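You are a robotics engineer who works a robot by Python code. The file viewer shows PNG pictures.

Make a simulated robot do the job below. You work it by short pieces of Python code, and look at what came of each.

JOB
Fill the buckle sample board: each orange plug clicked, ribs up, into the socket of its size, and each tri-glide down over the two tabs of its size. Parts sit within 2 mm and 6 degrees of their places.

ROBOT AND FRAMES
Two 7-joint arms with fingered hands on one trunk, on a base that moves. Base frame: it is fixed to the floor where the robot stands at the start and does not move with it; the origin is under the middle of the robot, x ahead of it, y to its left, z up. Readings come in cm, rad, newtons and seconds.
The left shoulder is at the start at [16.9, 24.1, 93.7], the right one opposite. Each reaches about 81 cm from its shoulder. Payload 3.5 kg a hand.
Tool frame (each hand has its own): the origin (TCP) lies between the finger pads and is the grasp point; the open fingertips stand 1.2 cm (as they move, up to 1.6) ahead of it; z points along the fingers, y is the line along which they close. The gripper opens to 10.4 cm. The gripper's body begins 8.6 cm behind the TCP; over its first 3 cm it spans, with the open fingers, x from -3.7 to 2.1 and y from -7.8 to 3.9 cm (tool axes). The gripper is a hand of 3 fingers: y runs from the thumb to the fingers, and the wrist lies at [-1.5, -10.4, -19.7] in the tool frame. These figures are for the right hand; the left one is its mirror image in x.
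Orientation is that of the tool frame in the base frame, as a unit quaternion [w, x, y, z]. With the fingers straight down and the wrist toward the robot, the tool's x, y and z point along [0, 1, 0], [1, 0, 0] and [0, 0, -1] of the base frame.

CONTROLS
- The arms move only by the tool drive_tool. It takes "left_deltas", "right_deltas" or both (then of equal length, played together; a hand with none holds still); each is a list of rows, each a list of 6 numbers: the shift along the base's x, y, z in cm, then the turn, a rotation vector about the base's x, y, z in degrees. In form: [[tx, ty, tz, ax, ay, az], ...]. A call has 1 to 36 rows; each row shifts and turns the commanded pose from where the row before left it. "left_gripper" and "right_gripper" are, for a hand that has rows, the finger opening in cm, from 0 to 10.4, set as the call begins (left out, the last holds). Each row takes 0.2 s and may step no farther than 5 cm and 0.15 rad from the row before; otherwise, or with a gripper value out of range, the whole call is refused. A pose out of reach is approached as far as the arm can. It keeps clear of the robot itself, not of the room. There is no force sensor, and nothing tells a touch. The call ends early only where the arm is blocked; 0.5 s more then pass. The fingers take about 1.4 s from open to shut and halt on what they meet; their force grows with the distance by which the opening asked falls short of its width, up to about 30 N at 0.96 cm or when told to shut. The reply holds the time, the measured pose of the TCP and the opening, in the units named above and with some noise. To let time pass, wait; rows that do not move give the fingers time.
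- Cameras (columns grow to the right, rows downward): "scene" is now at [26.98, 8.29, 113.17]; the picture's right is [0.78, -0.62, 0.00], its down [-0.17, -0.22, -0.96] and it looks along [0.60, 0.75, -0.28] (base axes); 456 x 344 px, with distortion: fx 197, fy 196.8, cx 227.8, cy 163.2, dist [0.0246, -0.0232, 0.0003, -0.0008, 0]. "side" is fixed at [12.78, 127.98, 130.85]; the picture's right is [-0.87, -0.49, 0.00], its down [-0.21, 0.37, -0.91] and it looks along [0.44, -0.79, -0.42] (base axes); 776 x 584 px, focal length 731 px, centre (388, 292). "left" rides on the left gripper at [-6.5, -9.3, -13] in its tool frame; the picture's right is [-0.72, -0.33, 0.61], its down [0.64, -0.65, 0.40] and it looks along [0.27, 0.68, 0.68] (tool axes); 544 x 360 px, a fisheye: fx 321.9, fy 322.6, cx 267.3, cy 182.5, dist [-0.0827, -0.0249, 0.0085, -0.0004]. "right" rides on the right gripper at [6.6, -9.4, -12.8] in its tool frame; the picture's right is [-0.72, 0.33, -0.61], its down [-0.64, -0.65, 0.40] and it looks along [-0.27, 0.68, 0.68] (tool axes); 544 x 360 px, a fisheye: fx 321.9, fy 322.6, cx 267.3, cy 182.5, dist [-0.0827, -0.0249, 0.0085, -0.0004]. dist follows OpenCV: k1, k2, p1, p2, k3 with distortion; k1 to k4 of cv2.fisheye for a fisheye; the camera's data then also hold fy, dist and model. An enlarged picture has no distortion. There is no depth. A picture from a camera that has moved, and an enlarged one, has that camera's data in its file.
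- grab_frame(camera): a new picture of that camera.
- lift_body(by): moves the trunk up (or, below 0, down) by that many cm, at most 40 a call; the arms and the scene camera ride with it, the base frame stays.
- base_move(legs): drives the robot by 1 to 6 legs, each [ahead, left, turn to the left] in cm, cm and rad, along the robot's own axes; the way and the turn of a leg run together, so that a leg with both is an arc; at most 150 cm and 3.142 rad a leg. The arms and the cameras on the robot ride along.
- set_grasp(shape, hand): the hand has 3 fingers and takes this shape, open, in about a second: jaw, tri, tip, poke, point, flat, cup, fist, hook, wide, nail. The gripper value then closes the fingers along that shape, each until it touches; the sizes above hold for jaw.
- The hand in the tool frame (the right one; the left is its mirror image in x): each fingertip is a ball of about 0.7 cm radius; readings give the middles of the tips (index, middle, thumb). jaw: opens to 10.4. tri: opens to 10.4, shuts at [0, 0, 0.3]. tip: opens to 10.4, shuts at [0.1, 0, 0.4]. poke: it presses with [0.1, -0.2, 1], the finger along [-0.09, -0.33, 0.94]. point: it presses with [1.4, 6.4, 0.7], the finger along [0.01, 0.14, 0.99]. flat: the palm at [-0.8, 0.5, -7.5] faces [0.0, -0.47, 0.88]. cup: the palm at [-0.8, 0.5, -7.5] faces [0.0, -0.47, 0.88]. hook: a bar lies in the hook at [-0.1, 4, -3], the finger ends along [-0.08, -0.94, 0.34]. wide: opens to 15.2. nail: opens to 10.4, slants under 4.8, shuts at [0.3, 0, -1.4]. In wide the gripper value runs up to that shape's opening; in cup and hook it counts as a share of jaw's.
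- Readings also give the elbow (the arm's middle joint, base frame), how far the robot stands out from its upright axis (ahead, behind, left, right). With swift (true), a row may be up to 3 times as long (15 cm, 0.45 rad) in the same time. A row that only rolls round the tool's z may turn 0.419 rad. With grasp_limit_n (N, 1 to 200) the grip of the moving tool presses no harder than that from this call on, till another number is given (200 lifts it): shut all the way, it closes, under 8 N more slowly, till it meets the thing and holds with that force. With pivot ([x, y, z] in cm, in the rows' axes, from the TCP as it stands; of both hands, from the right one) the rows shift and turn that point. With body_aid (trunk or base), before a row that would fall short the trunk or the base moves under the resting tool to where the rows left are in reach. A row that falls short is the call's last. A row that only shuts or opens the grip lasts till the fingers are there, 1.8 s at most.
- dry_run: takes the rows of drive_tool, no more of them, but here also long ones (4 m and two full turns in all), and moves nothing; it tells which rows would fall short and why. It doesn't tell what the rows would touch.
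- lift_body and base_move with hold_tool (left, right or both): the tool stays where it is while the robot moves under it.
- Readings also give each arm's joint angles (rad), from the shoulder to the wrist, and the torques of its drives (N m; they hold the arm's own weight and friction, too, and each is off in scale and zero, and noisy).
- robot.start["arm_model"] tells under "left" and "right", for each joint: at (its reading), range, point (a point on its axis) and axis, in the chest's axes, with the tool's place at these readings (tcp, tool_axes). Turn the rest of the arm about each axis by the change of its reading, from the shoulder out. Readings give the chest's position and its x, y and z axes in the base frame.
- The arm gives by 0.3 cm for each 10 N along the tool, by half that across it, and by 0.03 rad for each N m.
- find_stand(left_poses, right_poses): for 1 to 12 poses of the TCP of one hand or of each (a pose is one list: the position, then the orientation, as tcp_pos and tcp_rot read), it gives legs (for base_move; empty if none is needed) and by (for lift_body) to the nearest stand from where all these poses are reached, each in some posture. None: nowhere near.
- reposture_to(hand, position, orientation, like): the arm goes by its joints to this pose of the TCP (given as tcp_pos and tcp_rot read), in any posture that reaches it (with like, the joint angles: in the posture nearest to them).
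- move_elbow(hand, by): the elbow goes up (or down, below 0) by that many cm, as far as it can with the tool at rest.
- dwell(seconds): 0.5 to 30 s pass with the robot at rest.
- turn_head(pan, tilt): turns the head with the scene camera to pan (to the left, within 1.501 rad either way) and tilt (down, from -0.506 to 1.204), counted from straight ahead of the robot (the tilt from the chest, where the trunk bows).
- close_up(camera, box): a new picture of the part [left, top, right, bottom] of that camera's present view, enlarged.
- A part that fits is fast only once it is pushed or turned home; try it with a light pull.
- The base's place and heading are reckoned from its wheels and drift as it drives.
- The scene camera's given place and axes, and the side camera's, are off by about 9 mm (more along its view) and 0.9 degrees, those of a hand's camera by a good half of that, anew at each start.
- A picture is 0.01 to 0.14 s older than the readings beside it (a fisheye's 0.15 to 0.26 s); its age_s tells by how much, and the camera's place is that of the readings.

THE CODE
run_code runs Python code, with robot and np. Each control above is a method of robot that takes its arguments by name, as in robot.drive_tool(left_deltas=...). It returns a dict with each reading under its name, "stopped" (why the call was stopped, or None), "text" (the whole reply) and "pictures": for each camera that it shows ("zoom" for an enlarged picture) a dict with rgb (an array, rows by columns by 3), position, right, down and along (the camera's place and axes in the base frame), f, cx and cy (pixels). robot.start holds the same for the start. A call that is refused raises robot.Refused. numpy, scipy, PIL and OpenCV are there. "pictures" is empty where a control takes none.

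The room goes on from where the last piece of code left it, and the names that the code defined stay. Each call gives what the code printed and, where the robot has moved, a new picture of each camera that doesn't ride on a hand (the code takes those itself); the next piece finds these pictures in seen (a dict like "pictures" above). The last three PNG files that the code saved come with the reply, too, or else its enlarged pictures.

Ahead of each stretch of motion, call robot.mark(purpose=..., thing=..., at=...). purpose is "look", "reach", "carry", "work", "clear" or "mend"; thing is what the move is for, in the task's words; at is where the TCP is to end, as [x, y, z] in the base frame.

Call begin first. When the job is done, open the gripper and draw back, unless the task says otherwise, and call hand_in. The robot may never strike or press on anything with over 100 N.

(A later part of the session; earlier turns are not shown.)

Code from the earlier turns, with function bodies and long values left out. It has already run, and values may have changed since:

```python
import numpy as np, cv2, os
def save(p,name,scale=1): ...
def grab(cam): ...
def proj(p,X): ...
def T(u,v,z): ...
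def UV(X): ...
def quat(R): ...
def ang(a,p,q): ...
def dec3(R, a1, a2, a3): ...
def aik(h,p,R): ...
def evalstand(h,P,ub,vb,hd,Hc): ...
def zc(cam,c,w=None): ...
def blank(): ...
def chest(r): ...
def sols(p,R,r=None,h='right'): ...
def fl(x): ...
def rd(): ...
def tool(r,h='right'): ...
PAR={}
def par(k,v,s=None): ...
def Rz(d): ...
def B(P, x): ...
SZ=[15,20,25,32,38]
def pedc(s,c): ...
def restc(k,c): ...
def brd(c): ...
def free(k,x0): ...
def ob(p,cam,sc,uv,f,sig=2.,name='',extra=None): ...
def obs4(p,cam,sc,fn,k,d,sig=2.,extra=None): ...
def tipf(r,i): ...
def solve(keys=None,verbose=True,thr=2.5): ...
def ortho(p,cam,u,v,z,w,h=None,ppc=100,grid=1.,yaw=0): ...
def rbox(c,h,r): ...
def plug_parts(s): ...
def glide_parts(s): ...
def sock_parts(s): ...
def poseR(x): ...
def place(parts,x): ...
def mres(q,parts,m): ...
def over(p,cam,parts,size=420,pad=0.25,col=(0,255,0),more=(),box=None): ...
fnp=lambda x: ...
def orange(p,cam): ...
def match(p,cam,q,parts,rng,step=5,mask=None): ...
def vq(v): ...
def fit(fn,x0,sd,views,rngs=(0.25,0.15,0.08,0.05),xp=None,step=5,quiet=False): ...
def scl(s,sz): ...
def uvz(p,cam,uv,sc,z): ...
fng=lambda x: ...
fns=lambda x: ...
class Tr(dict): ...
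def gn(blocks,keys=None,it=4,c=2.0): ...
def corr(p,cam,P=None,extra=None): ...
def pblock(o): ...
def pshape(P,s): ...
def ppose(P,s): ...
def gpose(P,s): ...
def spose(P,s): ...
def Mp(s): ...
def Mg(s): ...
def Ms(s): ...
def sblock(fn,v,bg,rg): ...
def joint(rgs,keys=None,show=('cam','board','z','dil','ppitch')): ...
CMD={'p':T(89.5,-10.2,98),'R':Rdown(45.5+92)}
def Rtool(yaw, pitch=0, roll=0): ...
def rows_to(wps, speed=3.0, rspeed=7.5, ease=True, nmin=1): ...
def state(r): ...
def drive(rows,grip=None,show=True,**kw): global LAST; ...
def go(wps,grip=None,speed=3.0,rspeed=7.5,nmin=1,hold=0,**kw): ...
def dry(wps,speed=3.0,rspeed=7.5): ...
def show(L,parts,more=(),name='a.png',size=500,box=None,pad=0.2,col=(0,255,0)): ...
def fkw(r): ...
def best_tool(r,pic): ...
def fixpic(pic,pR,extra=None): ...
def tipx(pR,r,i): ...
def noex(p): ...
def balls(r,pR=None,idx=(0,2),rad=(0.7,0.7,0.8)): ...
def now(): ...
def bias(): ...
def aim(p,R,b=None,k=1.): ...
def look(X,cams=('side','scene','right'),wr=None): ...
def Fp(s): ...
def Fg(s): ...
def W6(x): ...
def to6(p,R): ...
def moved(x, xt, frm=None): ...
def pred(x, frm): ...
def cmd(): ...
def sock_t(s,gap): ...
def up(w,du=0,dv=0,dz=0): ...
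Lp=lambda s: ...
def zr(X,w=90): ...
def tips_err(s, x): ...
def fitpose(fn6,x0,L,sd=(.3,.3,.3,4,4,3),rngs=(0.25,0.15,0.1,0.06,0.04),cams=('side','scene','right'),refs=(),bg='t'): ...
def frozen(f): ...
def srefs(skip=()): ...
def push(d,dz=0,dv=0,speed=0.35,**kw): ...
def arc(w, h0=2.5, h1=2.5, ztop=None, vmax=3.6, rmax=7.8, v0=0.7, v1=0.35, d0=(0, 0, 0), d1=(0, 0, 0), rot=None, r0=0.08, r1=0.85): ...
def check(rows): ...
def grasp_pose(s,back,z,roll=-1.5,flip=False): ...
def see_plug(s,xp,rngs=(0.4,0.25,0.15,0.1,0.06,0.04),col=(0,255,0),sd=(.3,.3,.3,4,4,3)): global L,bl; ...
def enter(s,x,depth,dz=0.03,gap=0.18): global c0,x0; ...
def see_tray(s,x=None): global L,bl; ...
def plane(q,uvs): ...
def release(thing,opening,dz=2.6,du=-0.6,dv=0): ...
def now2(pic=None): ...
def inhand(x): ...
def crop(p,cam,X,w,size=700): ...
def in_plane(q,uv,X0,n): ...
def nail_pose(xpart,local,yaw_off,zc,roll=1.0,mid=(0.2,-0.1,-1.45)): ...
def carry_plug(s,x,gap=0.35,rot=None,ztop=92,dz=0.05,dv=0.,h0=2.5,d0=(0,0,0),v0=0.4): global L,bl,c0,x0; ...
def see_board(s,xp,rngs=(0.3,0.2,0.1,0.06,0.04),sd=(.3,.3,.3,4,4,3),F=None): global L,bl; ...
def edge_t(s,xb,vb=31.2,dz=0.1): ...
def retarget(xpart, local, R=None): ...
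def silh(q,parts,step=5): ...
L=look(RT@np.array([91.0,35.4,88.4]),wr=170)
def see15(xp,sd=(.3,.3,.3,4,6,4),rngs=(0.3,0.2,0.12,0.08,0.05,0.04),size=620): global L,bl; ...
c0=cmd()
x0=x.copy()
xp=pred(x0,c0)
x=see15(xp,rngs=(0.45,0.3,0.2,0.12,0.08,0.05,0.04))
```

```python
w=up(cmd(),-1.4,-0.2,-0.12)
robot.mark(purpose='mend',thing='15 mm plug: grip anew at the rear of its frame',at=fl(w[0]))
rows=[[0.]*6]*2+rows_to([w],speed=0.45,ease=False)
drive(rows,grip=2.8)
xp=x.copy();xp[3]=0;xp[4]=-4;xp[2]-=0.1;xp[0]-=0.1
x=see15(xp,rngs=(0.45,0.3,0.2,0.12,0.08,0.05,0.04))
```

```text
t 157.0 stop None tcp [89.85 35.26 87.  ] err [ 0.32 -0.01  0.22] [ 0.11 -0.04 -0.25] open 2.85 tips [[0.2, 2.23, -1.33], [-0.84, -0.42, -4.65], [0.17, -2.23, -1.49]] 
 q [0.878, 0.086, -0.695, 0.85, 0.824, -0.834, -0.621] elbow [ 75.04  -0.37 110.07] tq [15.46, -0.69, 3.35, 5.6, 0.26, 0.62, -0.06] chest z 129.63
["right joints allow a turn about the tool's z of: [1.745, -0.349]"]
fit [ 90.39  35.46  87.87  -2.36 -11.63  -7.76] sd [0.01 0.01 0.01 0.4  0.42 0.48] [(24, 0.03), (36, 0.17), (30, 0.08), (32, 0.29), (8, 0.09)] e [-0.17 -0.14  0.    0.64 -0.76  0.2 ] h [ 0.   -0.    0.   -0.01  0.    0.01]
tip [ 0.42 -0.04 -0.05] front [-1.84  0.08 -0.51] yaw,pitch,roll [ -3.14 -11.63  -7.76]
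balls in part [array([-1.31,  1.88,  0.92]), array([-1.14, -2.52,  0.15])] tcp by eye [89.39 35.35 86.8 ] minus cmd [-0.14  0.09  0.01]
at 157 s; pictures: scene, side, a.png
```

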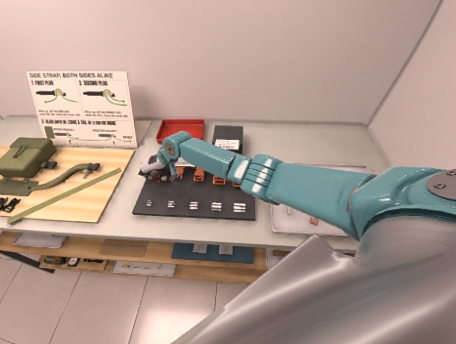

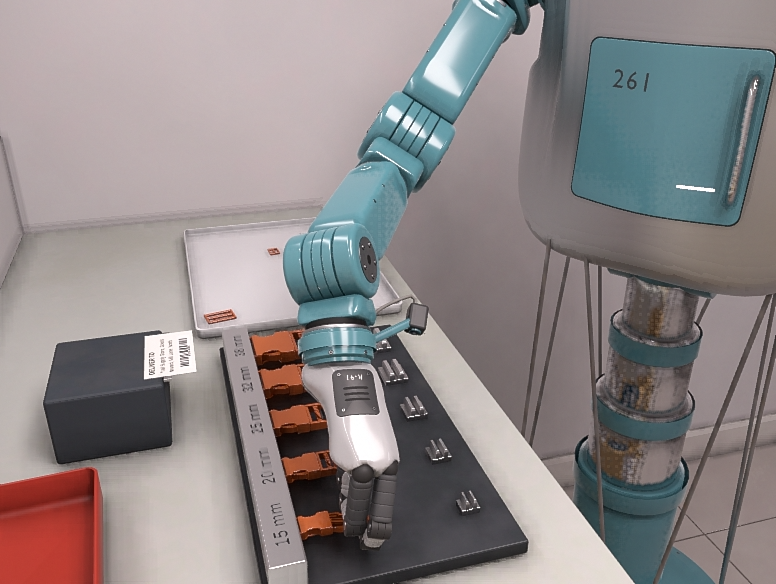

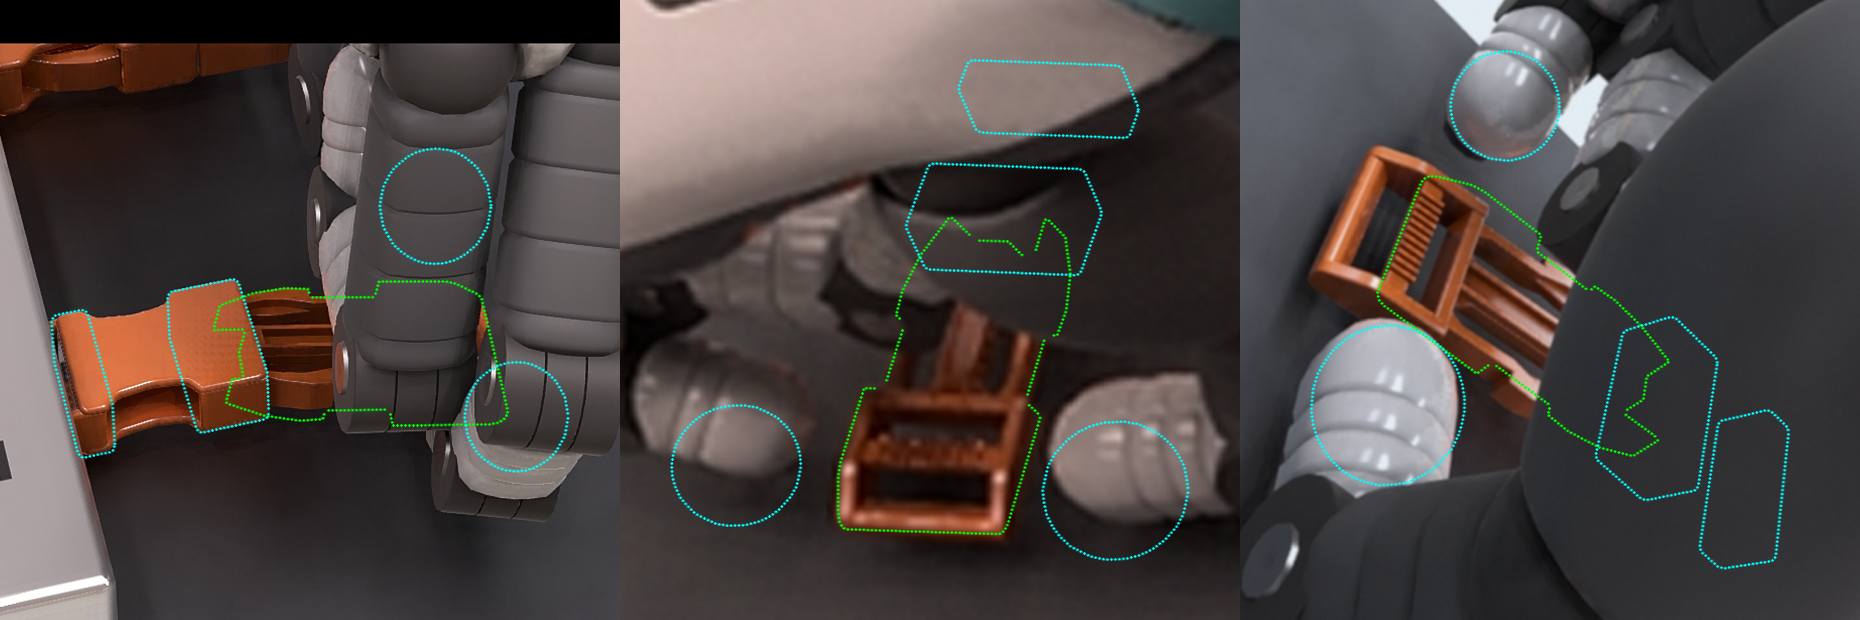

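```python
res=[]
for g in ([90.2,35.4,87.75,0.8,-16,0],[90.1,35.4,87.9,0.8,-12,0],[90.3,35.4,87.6,0.8,-20,0]):
    xx=fitpose(Fp(15),np.array(g),L,bg='b',rngs=(0.2,0.12,0.08,0.05,0.04),sd=(.3,.1,.3,3,8,3),refs=[frozen(Ms(20)),frozen(Ms(25))]);res.append(xx);tips_err(15,xx)
x=fitpose(Fp(15),res[0],L,bg='b',rngs=(0.08,0.05,0.04),sd=(.3,.1,.3,3,8,3),refs=[frozen(Ms(20)),frozen(Ms(25))]);tips_err(15,x)
bl=inhand(x);show(L,Fp(15)(x),[(Ms(15)(PAR)+bl,(0,255,255))],size=620)
```

```text
fit [ 90.33  35.41  87.92  -0.76 -12.55   0.57] sd [0.01 0.01 0.01 0.32 0.34 0.31] [(35, 0.05), (38, 0.25), (89, 0.09), (33, 0.29), (8, 0.06)] e [ 0.14 -0.03  0.02  0.07  0.53 -0.08] h [ 0.    0.   -0.   -0.01  0.    0.  ]
tip [ 0.35 -0.02  0.04] front [-1.9   0.04 -0.46] yaw,pitch,roll [ -1.55 -12.55   0.57]
fit [ 90.33  35.41  87.92  -0.74 -12.53   0.57] sd [0.01 0.01 0.01 0.31 0.34 0.31] [(35, 0.05), (38, 0.25), (89, 0.09), (33, 0.29), (8, 0.06)] e [ 0.14 -0.03  0.02  0.07  0.53 -0.08] h [ 0.    0.   -0.   -0.01  0.    0.  ]
tip [ 0.35 -0.02  0.04] front [-1.9   0.04 -0.46] yaw,pitch,roll [ -1.53 -12.53   0.57]
fit [ 90.33  35.41  87.92  -0.79 -12.59   0.58] sd [0.01 0.01 0.01 0.32 0.34 0.31] [(35, 0.05), (38, 0.25), (89, 0.09), (33, 0.3), (8, 0.06)] e [ 0.14 -0.03  0.02  0.06  0.53 -0.08] h [ 0.    0.   -0.   -0.01  0.    0.  ]
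tip [ 0.35 -0.03  0.04] front [-1.9   0.04 -0.46] yaw,pitch,roll [ -1.58 -12.59   0.58]
fit [ 90.33  35.43  87.94  -0.45 -12.77  -0.28] sd [0.01 0.01 0.01 0.42 0.41 0.35] [(35, 0.04), (37, 0.28), (16, 0.2), (34, 0.29), (8, 0.09)] e [-0.06 -0.05 -0.06  0.24 -0.22  0.14] h [ 0.    0.   -0.   -0.01 -0.    0.  ]
tip [0.35 0.   0.07] front [-1.9   0.05 -0.44] yaw,pitch,roll [ -1.23 -12.77  -0.28]
balls in part [array([-0.88,  1.94,  0.68]), array([-0.89, -2.52,  0.52])] tcp by eye [89.67 35.24 86.95] minus cmd [ 0.14 -0.03  0.17]
at 157 s; pictures: a.png
```

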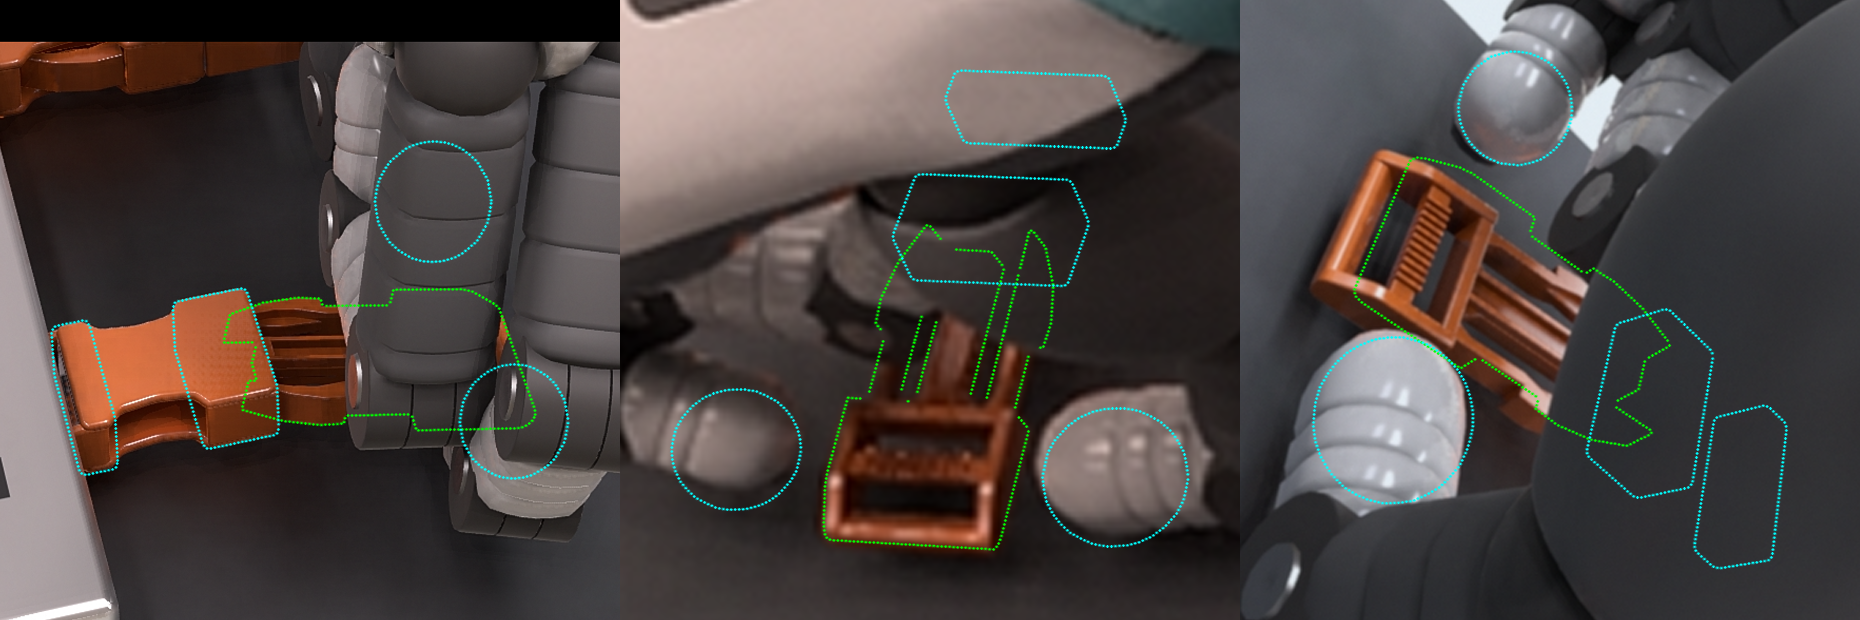

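```python
x=fitpose(Fp(15),np.array([90.3,35.4,87.9,0,-12.5,0]),L,bg='b',rngs=(0.25,0.15,0.08,0.05,0.04),sd=(.3,.1,.3,3,8,3),refs=[frozen(Ms(20)),frozen(Ms(25))]);tips_err(15,x);bl=inhand(x)
assert PAR['e_tmp'][4]>0.2
w=retarget(x,(-1.2,0,-0.05));print(UV(w[0]-CMD['p']))
robot.mark(purpose='mend',thing='15 mm plug: grip anew at the rear of its frame',at=fl(w[0]))
drive(rows_to([w],speed=0.35,ease=False))
x=see15(x,sd=(.3,.1,.3,3,8,3))
```

```text
fit [ 90.33  35.41  87.92  -0.78 -12.57   0.58] sd [0.01 0.01 0.01 0.32 0.34 0.31] [(35, 0.05), (38, 0.26), (89, 0.09), (33, 0.29), (8, 0.06)] e [ 0.14 -0.03  0.02  0.07  0.53 -0.08] h [ 0.    0.   -0.   -0.01  0.    0.  ]
tip [ 0.35 -0.02  0.04] front [-1.9   0.04 -0.46] yaw,pitch,roll [ -1.56 -12.57   0.58]
balls in part [array([-0.49,  2.09,  0.83]), array([-0.5 , -2.37,  0.71])] tcp by eye [90.03 35.37 87.19] minus cmd [0.5 0.1 0.4]
[-0.51  0.11 -0.95]
t 158.2 stop None tcp [89.34 35.48 85.96] err [0.32 0.1  0.13] [ 0.11 -0.04 -0.25] open 2.86 tips [[0.2, 2.23, -1.33], [-0.84, -0.42, -4.65], [0.17, -2.23, -1.49]] 
 q [0.871, 0.07, -0.698, 0.822, 0.82, -0.81, -0.632] elbow [ 74.71  -0.09 109.99] tq [14.08, -0.95, 2.87, 5.15, 0.15, 0.53, -0.04] chest z 129.64
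["right joints allow a turn about the tool's z of: [1.571, -0.349]"]
fit [ 90.3   35.39  87.95  -0.59 -11.18   0.31] sd [0.01 0.01 0.01 0.34 0.47 0.3 ] [(42, 0.04), (28, 0.11), (54, 0.04), (19, 0.19), (8, 0.18)] e [ 0.07 -0.   -0.01  0.04  0.3  -0.02] h [ 0.01  0.01  0.01 -0.02  0.01  0.  ]
tip [ 0.34 -0.04  0.02] front [-1.93  0.02 -0.43] yaw,pitch,roll [ -1.38 -11.18   0.31]
balls in part [array([-1.2 ,  2.27, -0.15]), array([-1.22, -2.19, -0.28])] tcp by eye [89.51 35.54 86.13] minus cmd [0.48 0.17 0.3 ]
at 158 s; pictures: scene, side, a.png
```

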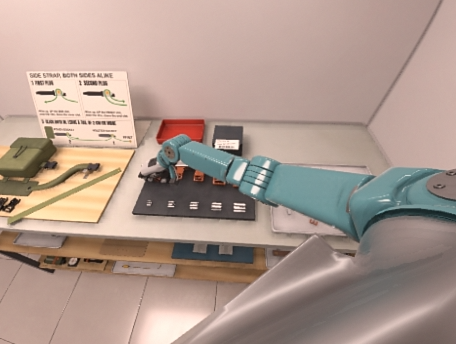

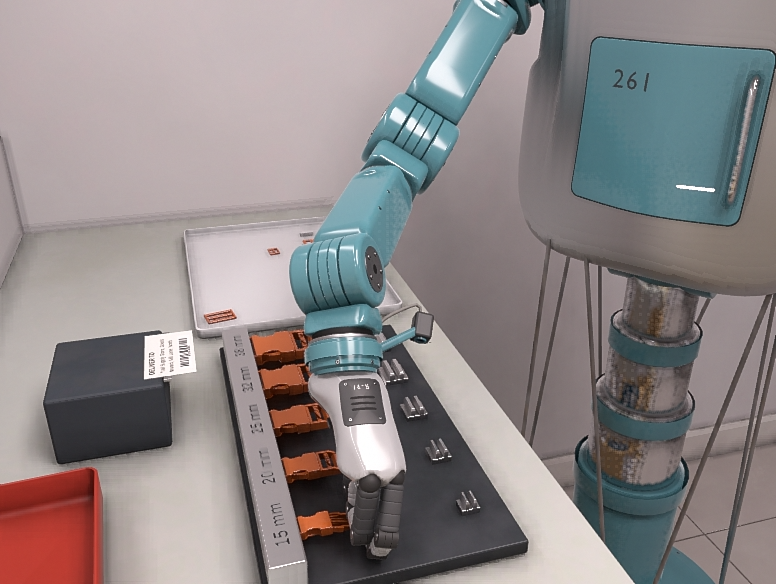

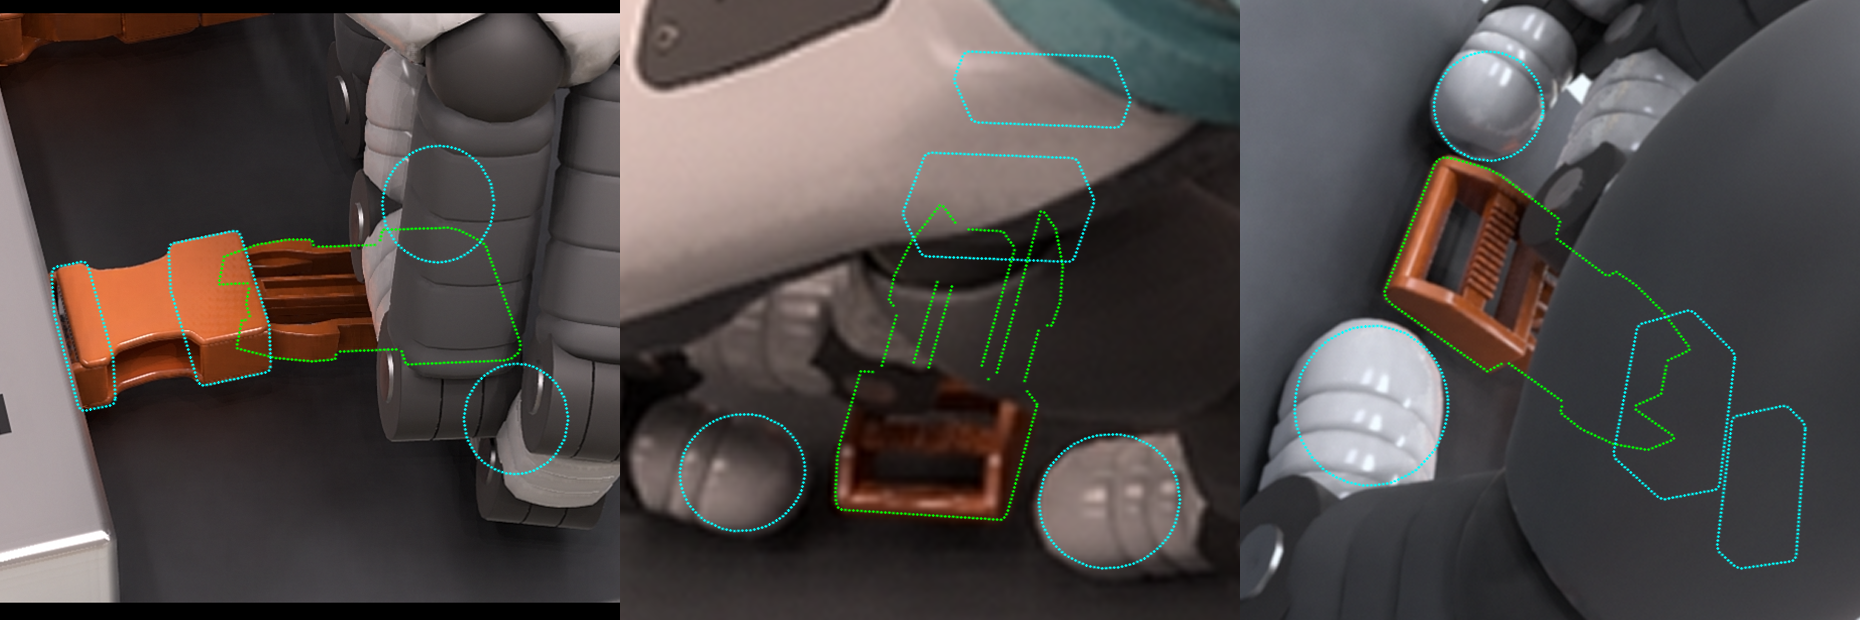

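```python
drive([fl(np.r_[T(-0.03,0,0.17),0,0,0])]+[[0.]*6]*4,grip=0,grasp_limit_n=4.5)
x=see15(x,sd=(.3,.2,.3,3,8,4))
```

```text
t 159.7 stop None tcp [89.17 35.42 86.15] err [0.18 0.05 0.15] [ 0.11 -0.04 -0.25] open 1.55 tips [[0.23, 1.41, -1.44], [-0.94, -0.39, -5.35], [0.27, -1.59, -1.53]] 
 q [0.869, 0.07, -0.698, 0.829, 0.817, -0.813, -0.625] elbow [ 74.4   -0.27 110.18] tq [15.54, -0.54, 3.34, 5.67, 0.21, 0.6, -0.02] chest z 129.63
["right joints allow a turn about the tool's z of: [1.571, -0.349]"]
fit [ 90.28  35.47  87.98  -0.21 -11.75   1.58] sd [0.01 0.01 0.01 0.4  0.45 0.3 ] [(47, 0.03), (25, 0.23), (41, 0.08), (17, 0.17), (8, 0.09)] e [ 0.08  0.01  0.02 -0.01  0.3  -0.07] h [-0.    0.   -0.   -0.01 -0.    0.  ]
tip [0.31 0.05 0.07] front [-1.95  0.09 -0.4 ] yaw,pitch,roll [ -0.99 -11.75   1.58]
balls in part [array([-1.32,  1.41,  0.02]), array([-1.41, -1.59, -0.01])] tcp by eye [89.37 35.56 86.27] minus cmd [0.37 0.19 0.27]
at 160 s; pictures: scene, side, a.png
```

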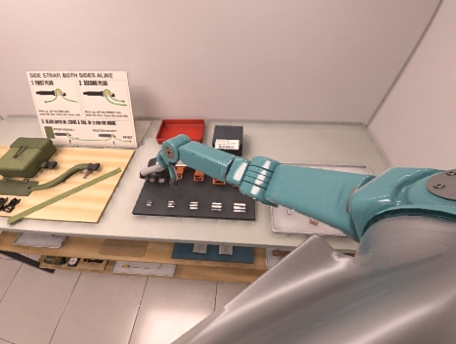

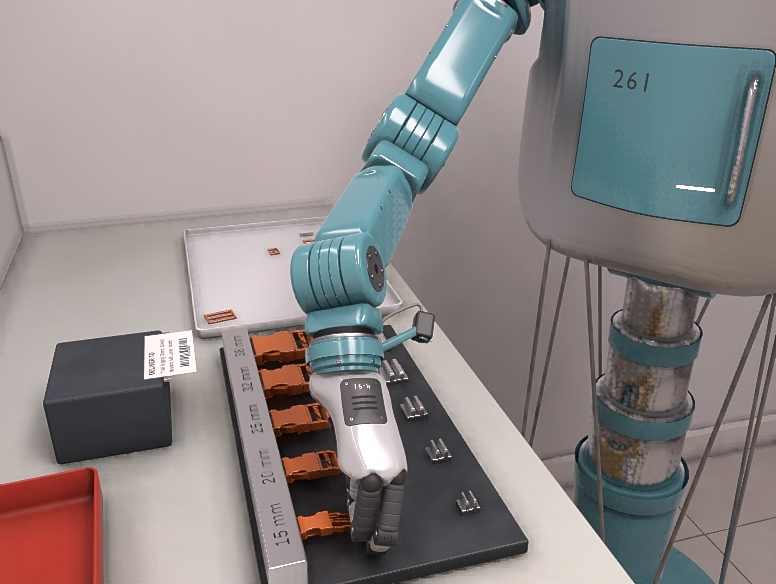

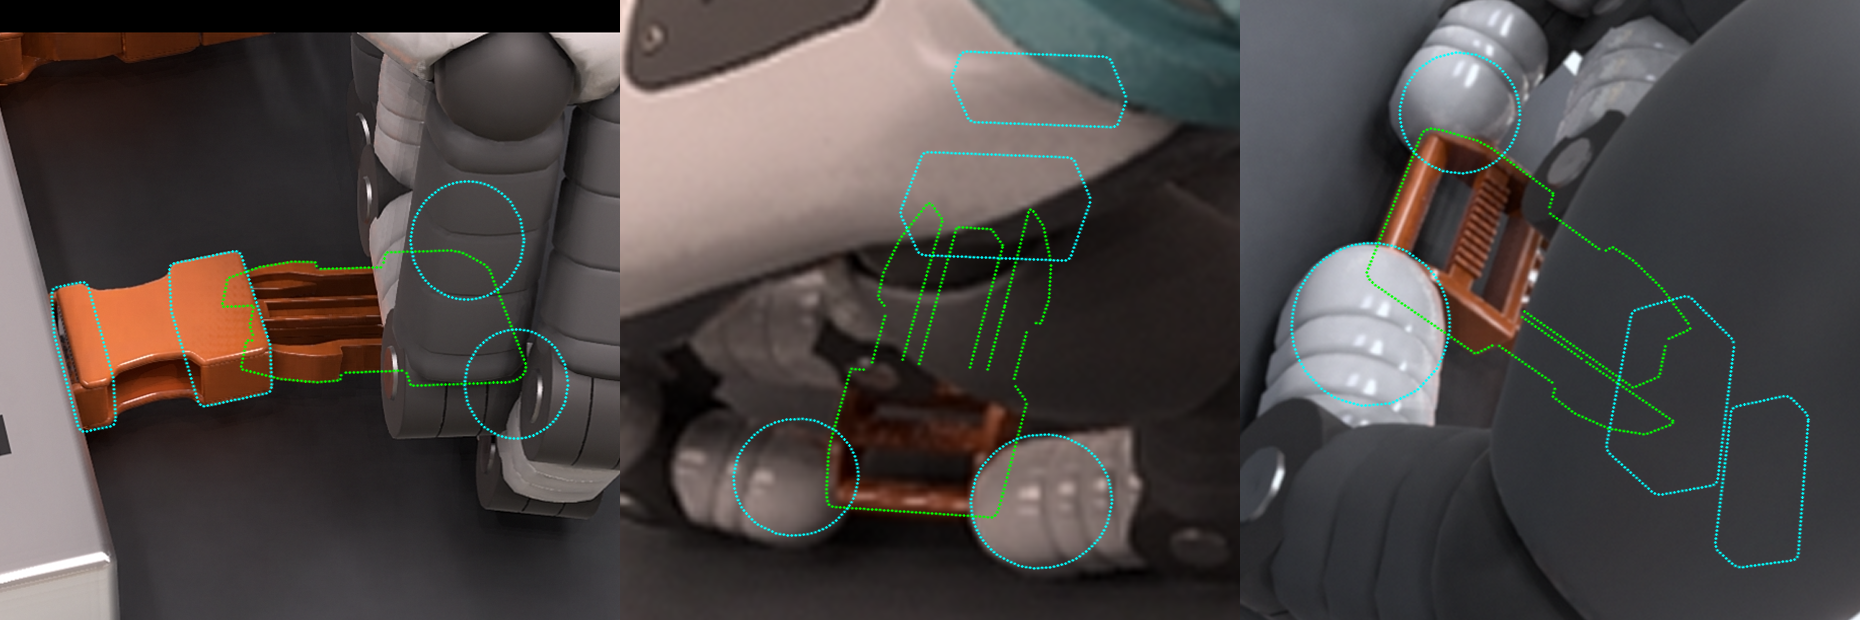

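```python
robot.mark(purpose='work',thing='15 mm plug into its socket',at=fl(CMD['p']+T(2.4,-0.1,0.66)))
c=cmd()
drive(rows_to([up(c,0.12,-0.05,0.4),up(c,0.28,-0.1,0.66),up(c,0.5,-0.13,0.66)],speed=0.25,ease=False))
x=see15(np.array([90.65,35.4,88.36,0.5,-1,0]),sd=(.3,.2,.3,3,8,4))
```

```text
t 160.8 stop None tcp [89.53 35.28 86.72] err [0.03 0.03 0.06] [ 0.25  0.02 -0.09] open 1.54 tips [[0.29, 1.45, -1.41], [-0.87, -0.38, -5.52], [0.27, -1.59, -1.53]] 
 q [0.874, 0.08, -0.695, 0.848, 0.82, -0.833, -0.621] elbow [ 74.93  -0.35 110.08] tq [16.39, 0.2, 4.16, 5.33, 0.06, 0.67, -0.08] chest z 129.63
["right joints allow a turn about the tool's z of: [1.745, -0.349]"]
fit [90.68 35.37 88.39  2.61 -2.55  2.72] sd [0.01 0.01 0.01 0.42 0.46 0.32] [(36, 0.04), (24, 0.11), (45, 0.12), (22, 0.1), (9, 0.1)] e [ 0.12  0.02 -0.03 -0.1   0.46 -0.08] h [-0.02  0.01 -0.01 -0.02 -0.01 -0.  ]
tip [0.75 0.06 0.11] front [-1.55 -0.01  0.01] yaw,pitch,roll [ 1.83 -2.55  2.72]
balls in part [array([-1.28,  1.44, -0.02]), array([-1.45, -1.6 ,  0.04])] tcp by eye [89.78 35.39 86.91] minus cmd [0.28 0.15 0.25]
at 161 s; pictures: scene, side, a.png
```

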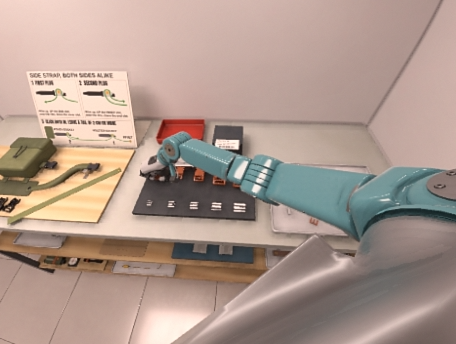

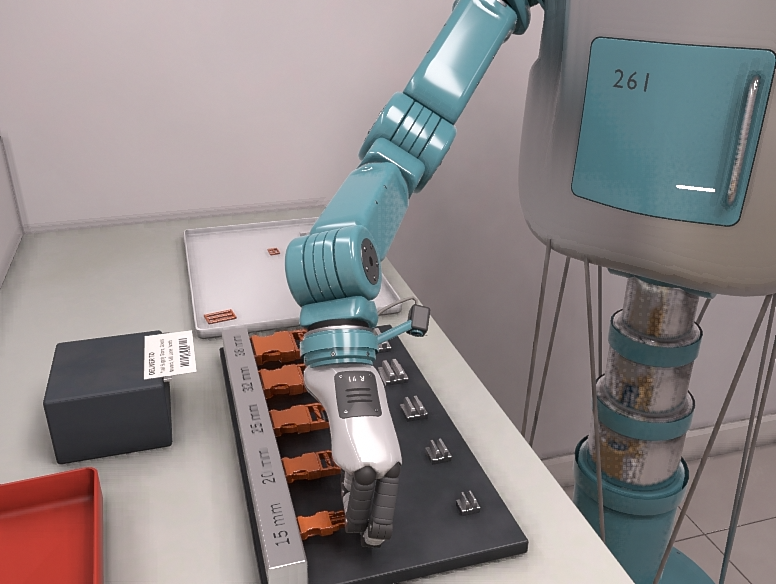

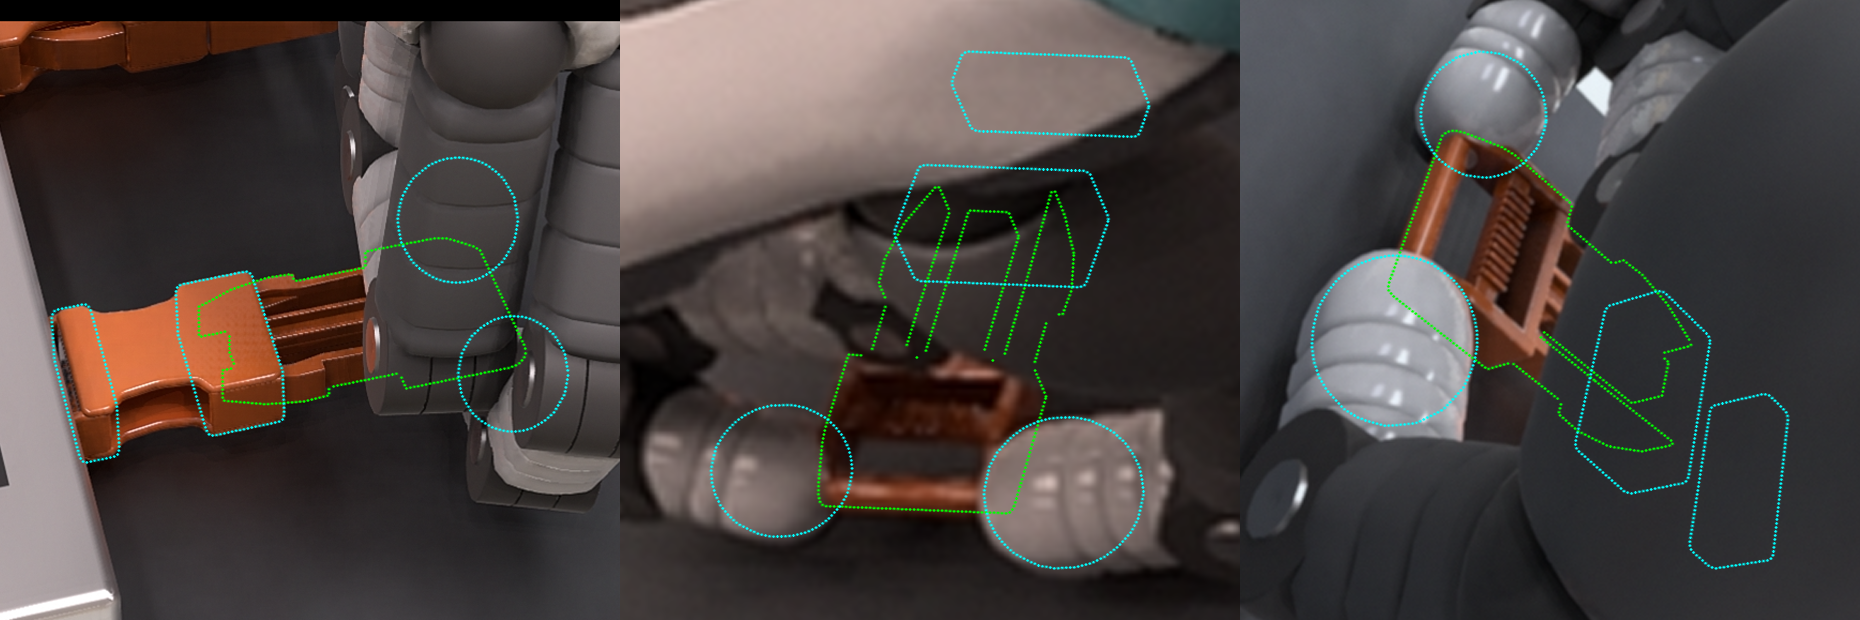

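```python
push(1.95,dz=0.03,dv=0.02,speed=0.36,grasp_limit_n=8)
x=see15(np.array([92.1,35.4,88.38,0.8,0,0]),sd=(.4,.1,.1,2,2,2))
```

```text
t 162.5 stop None tcp [91.35 35.49 86.76] err [-0.1   0.2   0.07] [ 0.25  0.02 -0.09] open 1.37 tips [[0.19, 1.38, -1.31], [-0.89, -0.22, -5.78], [0.46, -1.7, -1.52]] 
 q [0.935, 0.052, -0.67, 0.7, 0.89, -0.803, -0.737] elbow [ 75.35   0.98 111.72] tq [18.54, 0.87, 4.21, 5.18, -0.3, 1.42, -0.16] chest z 129.52
["right joints allow a turn about the tool's z of: [1.571, -0.175]"]
fit [92.19 35.38 88.33  1.07 -1.67  0.12] sd [0.01 0.01 0.01 0.5  0.47 0.37] [(27, 0.07), (20, 0.36), (34, 0.1), (11, 1.07), (12, 0.22)] e [ 0.05  0.02  0.01 -0.09  0.09  0.01] h [ 0.01  0.   -0.   -0.01  0.   -0.01]
tip [ 2.27 -0.01  0.01] front [-0.04 -0.02 -0.05] yaw,pitch,roll [ 0.28 -1.67  0.12]
balls in part [array([-0.98,  1.41, -0.09]), array([-1.36, -1.66, -0.1 ])] tcp by eye [91.52 35.48 86.85] minus cmd [0.07 0.19 0.16]
at 163 s; pictures: scene, side, a.png
```

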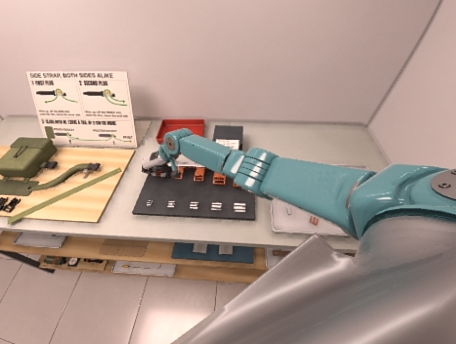

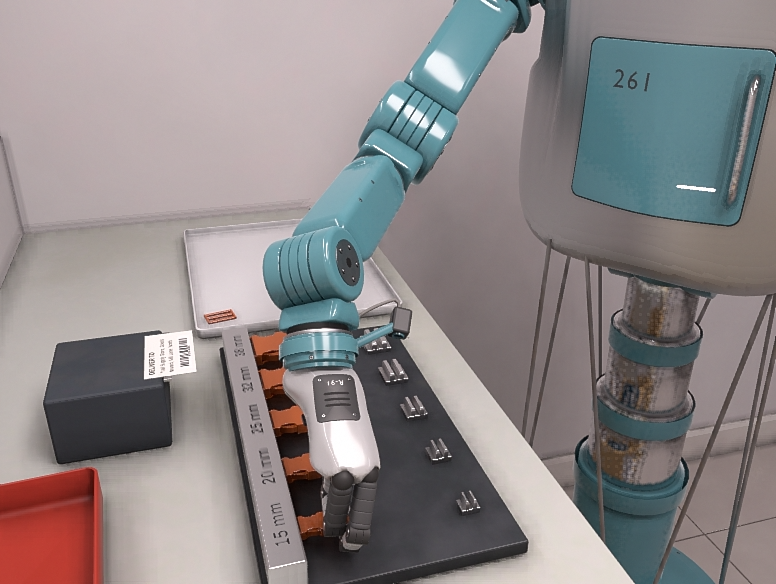

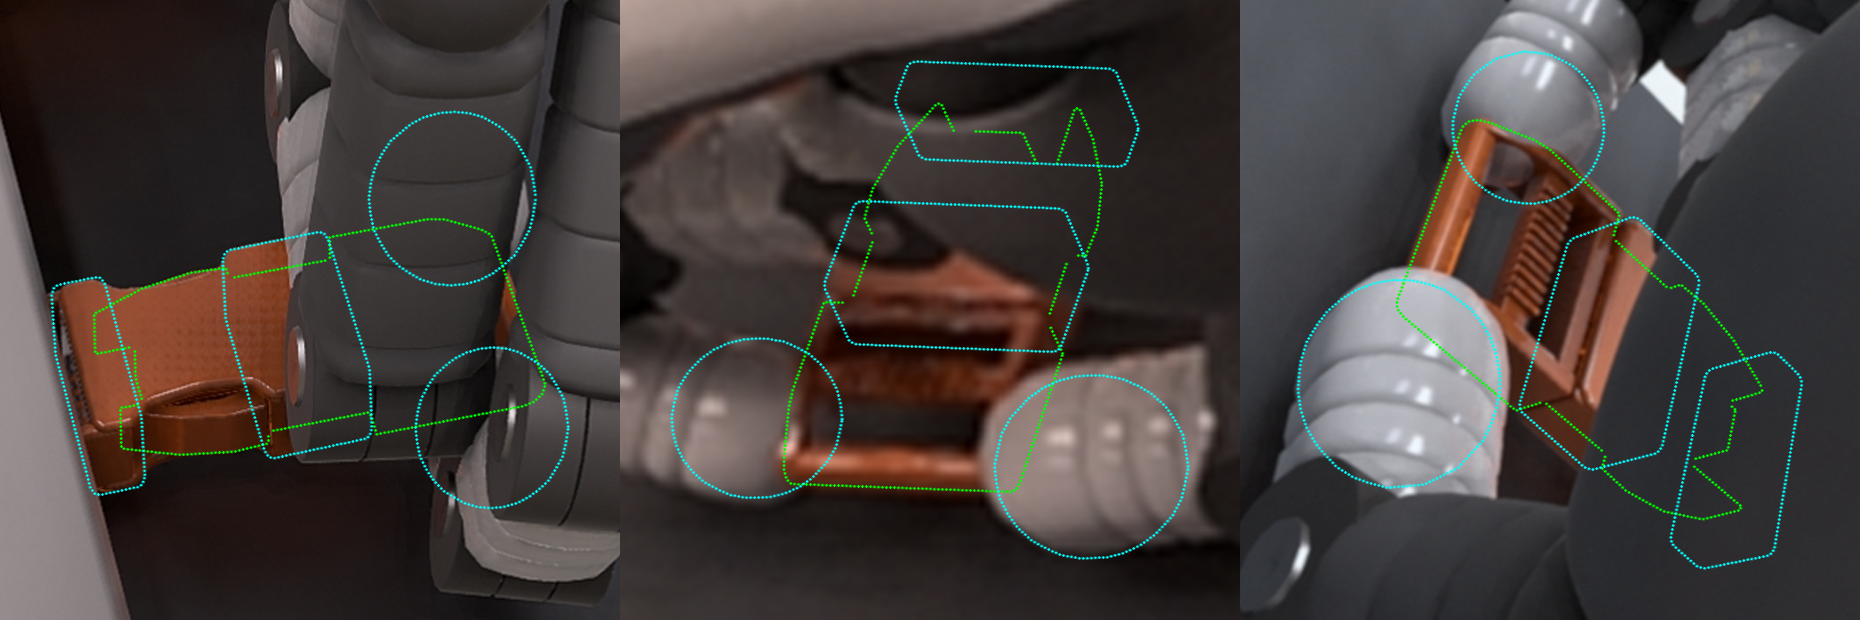

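```python
robot.mark(purpose='work',thing='15 mm plug: light pull to try the click',at=fl(CMD['p']+T(-0.7,0,0)))
push(-0.7,speed=0.35)
x=see15(np.array([92.15,35.4,88.38,0.8,0,0]),sd=(.4,.1,.1,2,2,2))
```

```text
t 163.2 stop None tcp [91.32 35.32 86.75] err [0.57 0.04 0.06] [ 0.24 -0.33 -0.36] open 1.36 tips [[0.19, 1.38, -1.31], [-0.89, -0.22, -5.78], [0.2, -1.61, -1.55]] 
 q [0.92, 0.063, -0.675, 0.742, 0.869, -0.81, -0.705] elbow [ 75.29   0.93 111.13] tq [15.62, -1.68, 2.74, 5.25, 0.47, 0.15, 0.01] chest z 129.55
["right joints allow a turn about the tool's z of: [1.571, -0.175]"]
fit [92.18 35.36 88.34  2.36 -1.91  1.32] sd [0.01 0.01 0.01 0.48 0.45 0.59] [(19, 0.03), (17, 0.26), (35, 0.13), (12, 0.17), (12, 0.13)] e [ 0.12  0.03  0.02 -0.12  0.38 -0.06] h [ 0.    0.   -0.   -0.02  0.   -0.01]
tip [2.26 0.02 0.04] front [-0.05 -0.04 -0.04] yaw,pitch,roll [ 1.58 -1.91  1.32]
balls in part [array([-0.98,  1.4 , -0.06]), array([-1.18, -1.6 ,  0.04])] tcp by eye [91.48 35.42 86.91] minus cmd [0.73 0.14 0.22]
at 163 s; pictures: scene, side, a.png
```

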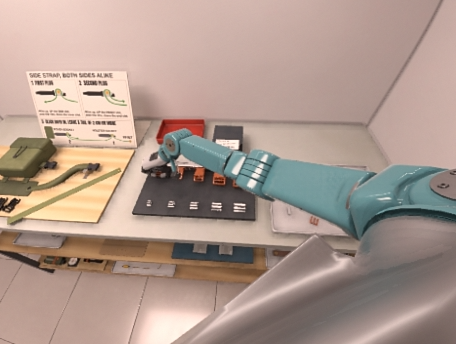

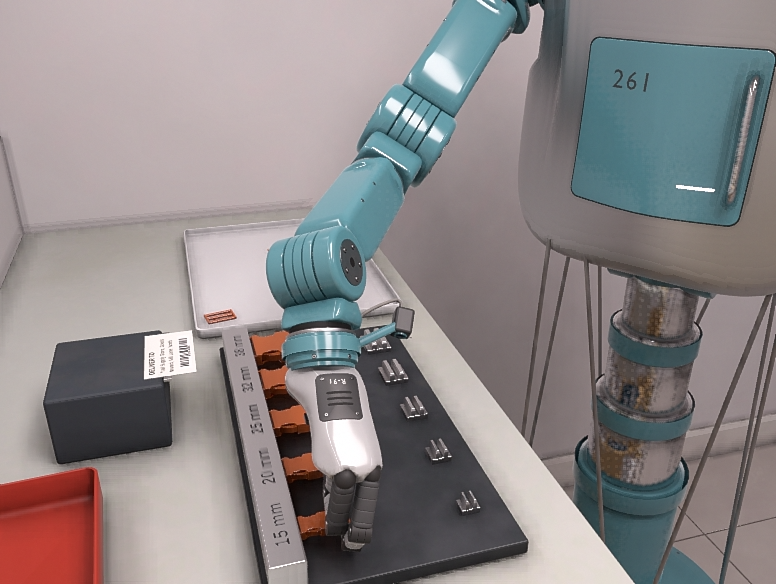

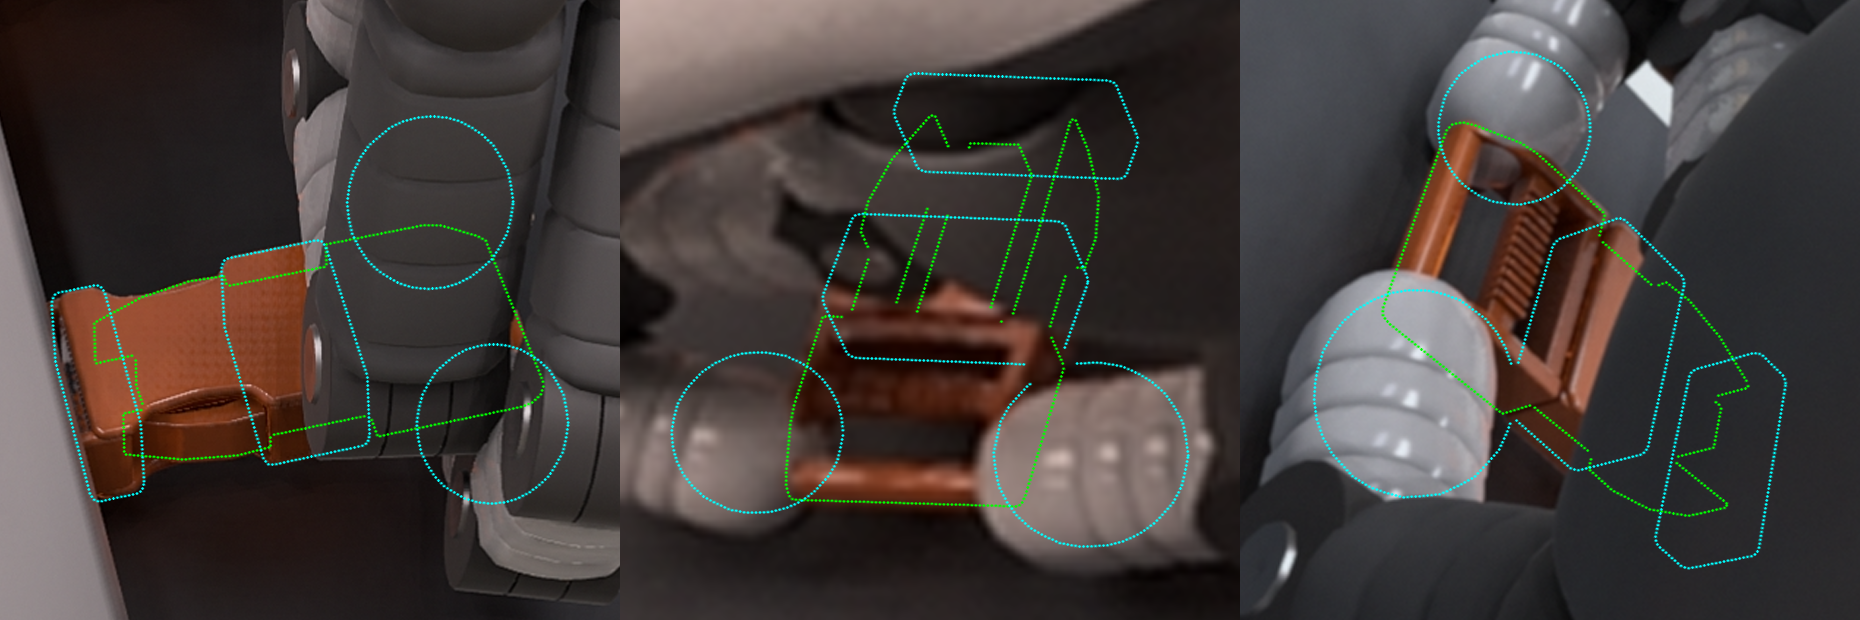

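```python
print([ (k,PAR[k]) for k in PAR if k.startswith(('ped','gs','zp','zb','board','tab'))])
gs=grab('side');gh=grab('scene')
TP={}
for s in SZ:
    X=B(PAR,[PAR[f'ped{s}'][0],PAR[f'ped{s}'][1],87.5]);print(s,UV(X))
    TP[s]={'side':zc('side',proj(corr(gs,'side'),X)[0]),'scene':zc('scene',proj(corr(gh,'scene'),X)[0])}
rows_=[]
for cam in('side','scene'):
    r=[]
    for s in SZ:
        X=B(PAR,[PAR[f'ped{s}'][0],PAR[f'ped{s}'][1],87.4]);h=PAR[f'gs{s}'][1]*0.8+0.2
        box=X+np.array([[a,b,c] for a in(-h,h) for b in(-h,h) for c in(-.6,.6)])
        r.append(over(TP[s][cam],cam,[box],380,0.0,col=None,box=box))
    rows_.append(np.hstack(r))
save(np.vstack(rows_),'a.png')
```

```text
[('board', array([76.95,  0.3 ,  0.78])), ('zb', array([86.62])), ('zp', array([87.22])), ('ped15', array([ 3.44, 34.88,  0.83,  0.73])), ('ped20', array([ 3.42, 27.37,  0.99,  0.98])), ('ped25', array([ 3.41, 19.86,  1.14,  1.25])), ('ped32', array([ 3.4 , 12.36,  1.31,  1.61])), ('ped38', array([3.38, 4.84, 1.45, 1.91])), ('gs15', array([0.84, 1.09, 0.4 , 0.27, 0.26, 0.25])), ('gs20', array([1.  , 1.34, 0.42, 0.28, 0.32, 0.3 ])), ('gs25', array([1.16, 1.59, 0.38, 0.28, 0.37, 0.38])), ('gs32', array([1.34, 1.91, 0.4 , 0.26, 0.44, 0.38])), ('gs38', array([1.47, 2.24, 0.41, 0.27, 0.46, 0.43]))]
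15 [79.91 35.23 87.5 ]
20 [80.   27.72 87.5 ]
25 [80.09 20.21 87.5 ]
32 [80.18 12.7  87.5 ]
38 [80.27  5.19 87.5 ]
at 163 s; pictures: a.png
```

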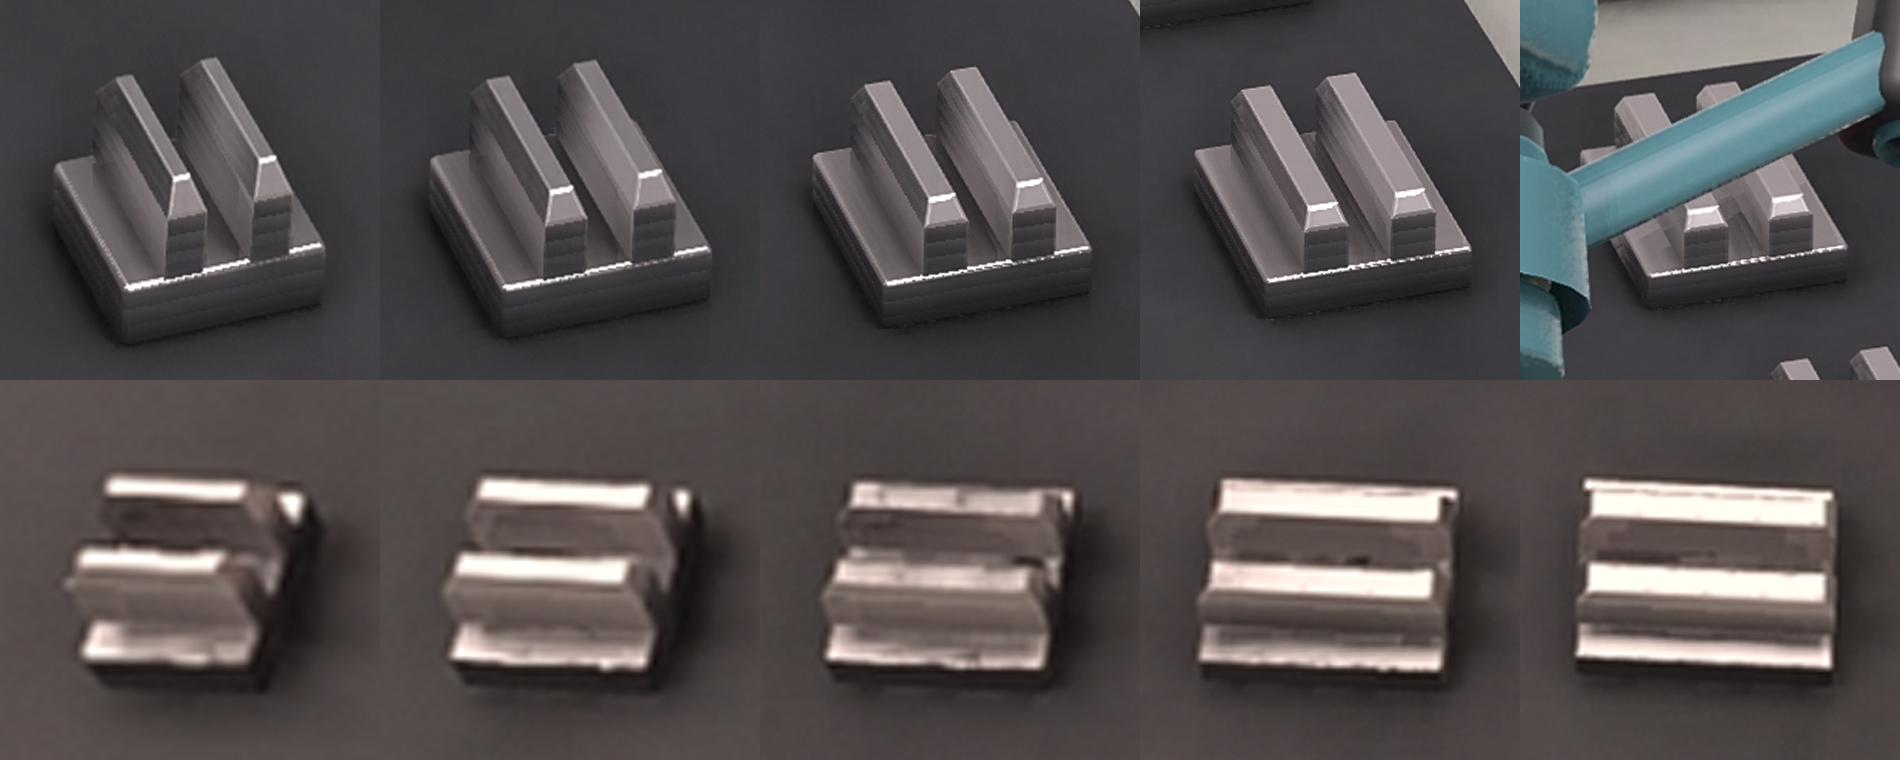

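```python
def tab_pts(P,s):
    cx,cy,a,b=P[f'ped{s}'];d,hw,hl,zt,ch,cz=P[f'tab{s}'];z0=P['zp'][0];out=[]
    for g in(-1,1):
        out.append(np.array([B(P,[cx+g*d+i*(hw-c),cy+j*(hl-c),z]) for z,c in((z0,0),(zt-cz,0),(zt,ch)) for i,j in((-1,-1),(1,-1),(1,1),(-1,1))]))
    return out
def ped_pts(P,s):
    cx,cy,a,b=P[f'ped{s}'];return np.array([B(P,[cx+i*a,cy+j*b,z]) for z in(P['zb'][0],P['zp'][0]) for i,j in((-1,-1),(1,-1),(1,1),(-1,1))])
for s in SZ:
    a,b,t,e,w,tb=PAR[f'gs{s}'];d=(a-w/2)/2;PAR[f'tab{s}']=np.array([d,d-w/2-0.06,PAR[f'ped{s}'][3]-0.03,88.15,0.09,0.25])
def wire(p,cam,s,size=620):
    q=corr(p,cam);allp=np.vstack(tab_pts(PAR,s)+[ped_pts(PAR,s)]);u=proj(q,allp);lo=u.min(0);hi=u.max(0);c=(lo+hi)/2;w=(hi-lo).max()*1.15;k=size/w
    A=np.array([[k,0,size/2-k*c[0]+k*.5-.5],[0,k,size/2-k*c[1]+k*.5-.5]]);im=cv2.warpAffine(p['rgb'],A,(size,size),flags=cv2.INTER_CUBIC)
    for y in (u-c)*k+size/2-.5: cv2.circle(im,(int(y[0]*16),int(y[1]*16)),36,(0,255,0),-1,cv2.LINE_AA,4)
    return im,(c,k,size)
W_={s:wire(TP[s]['side'],'side',s) for s in(15,25,32)}
save(np.vstack([np.hstack([W_[s][0] for s in W_]),np.hstack([wire(TP[s]['scene'],'scene',s)[0] for s in W_])]),'a.png')
```

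```text
at 163 s; pictures: a.png
```

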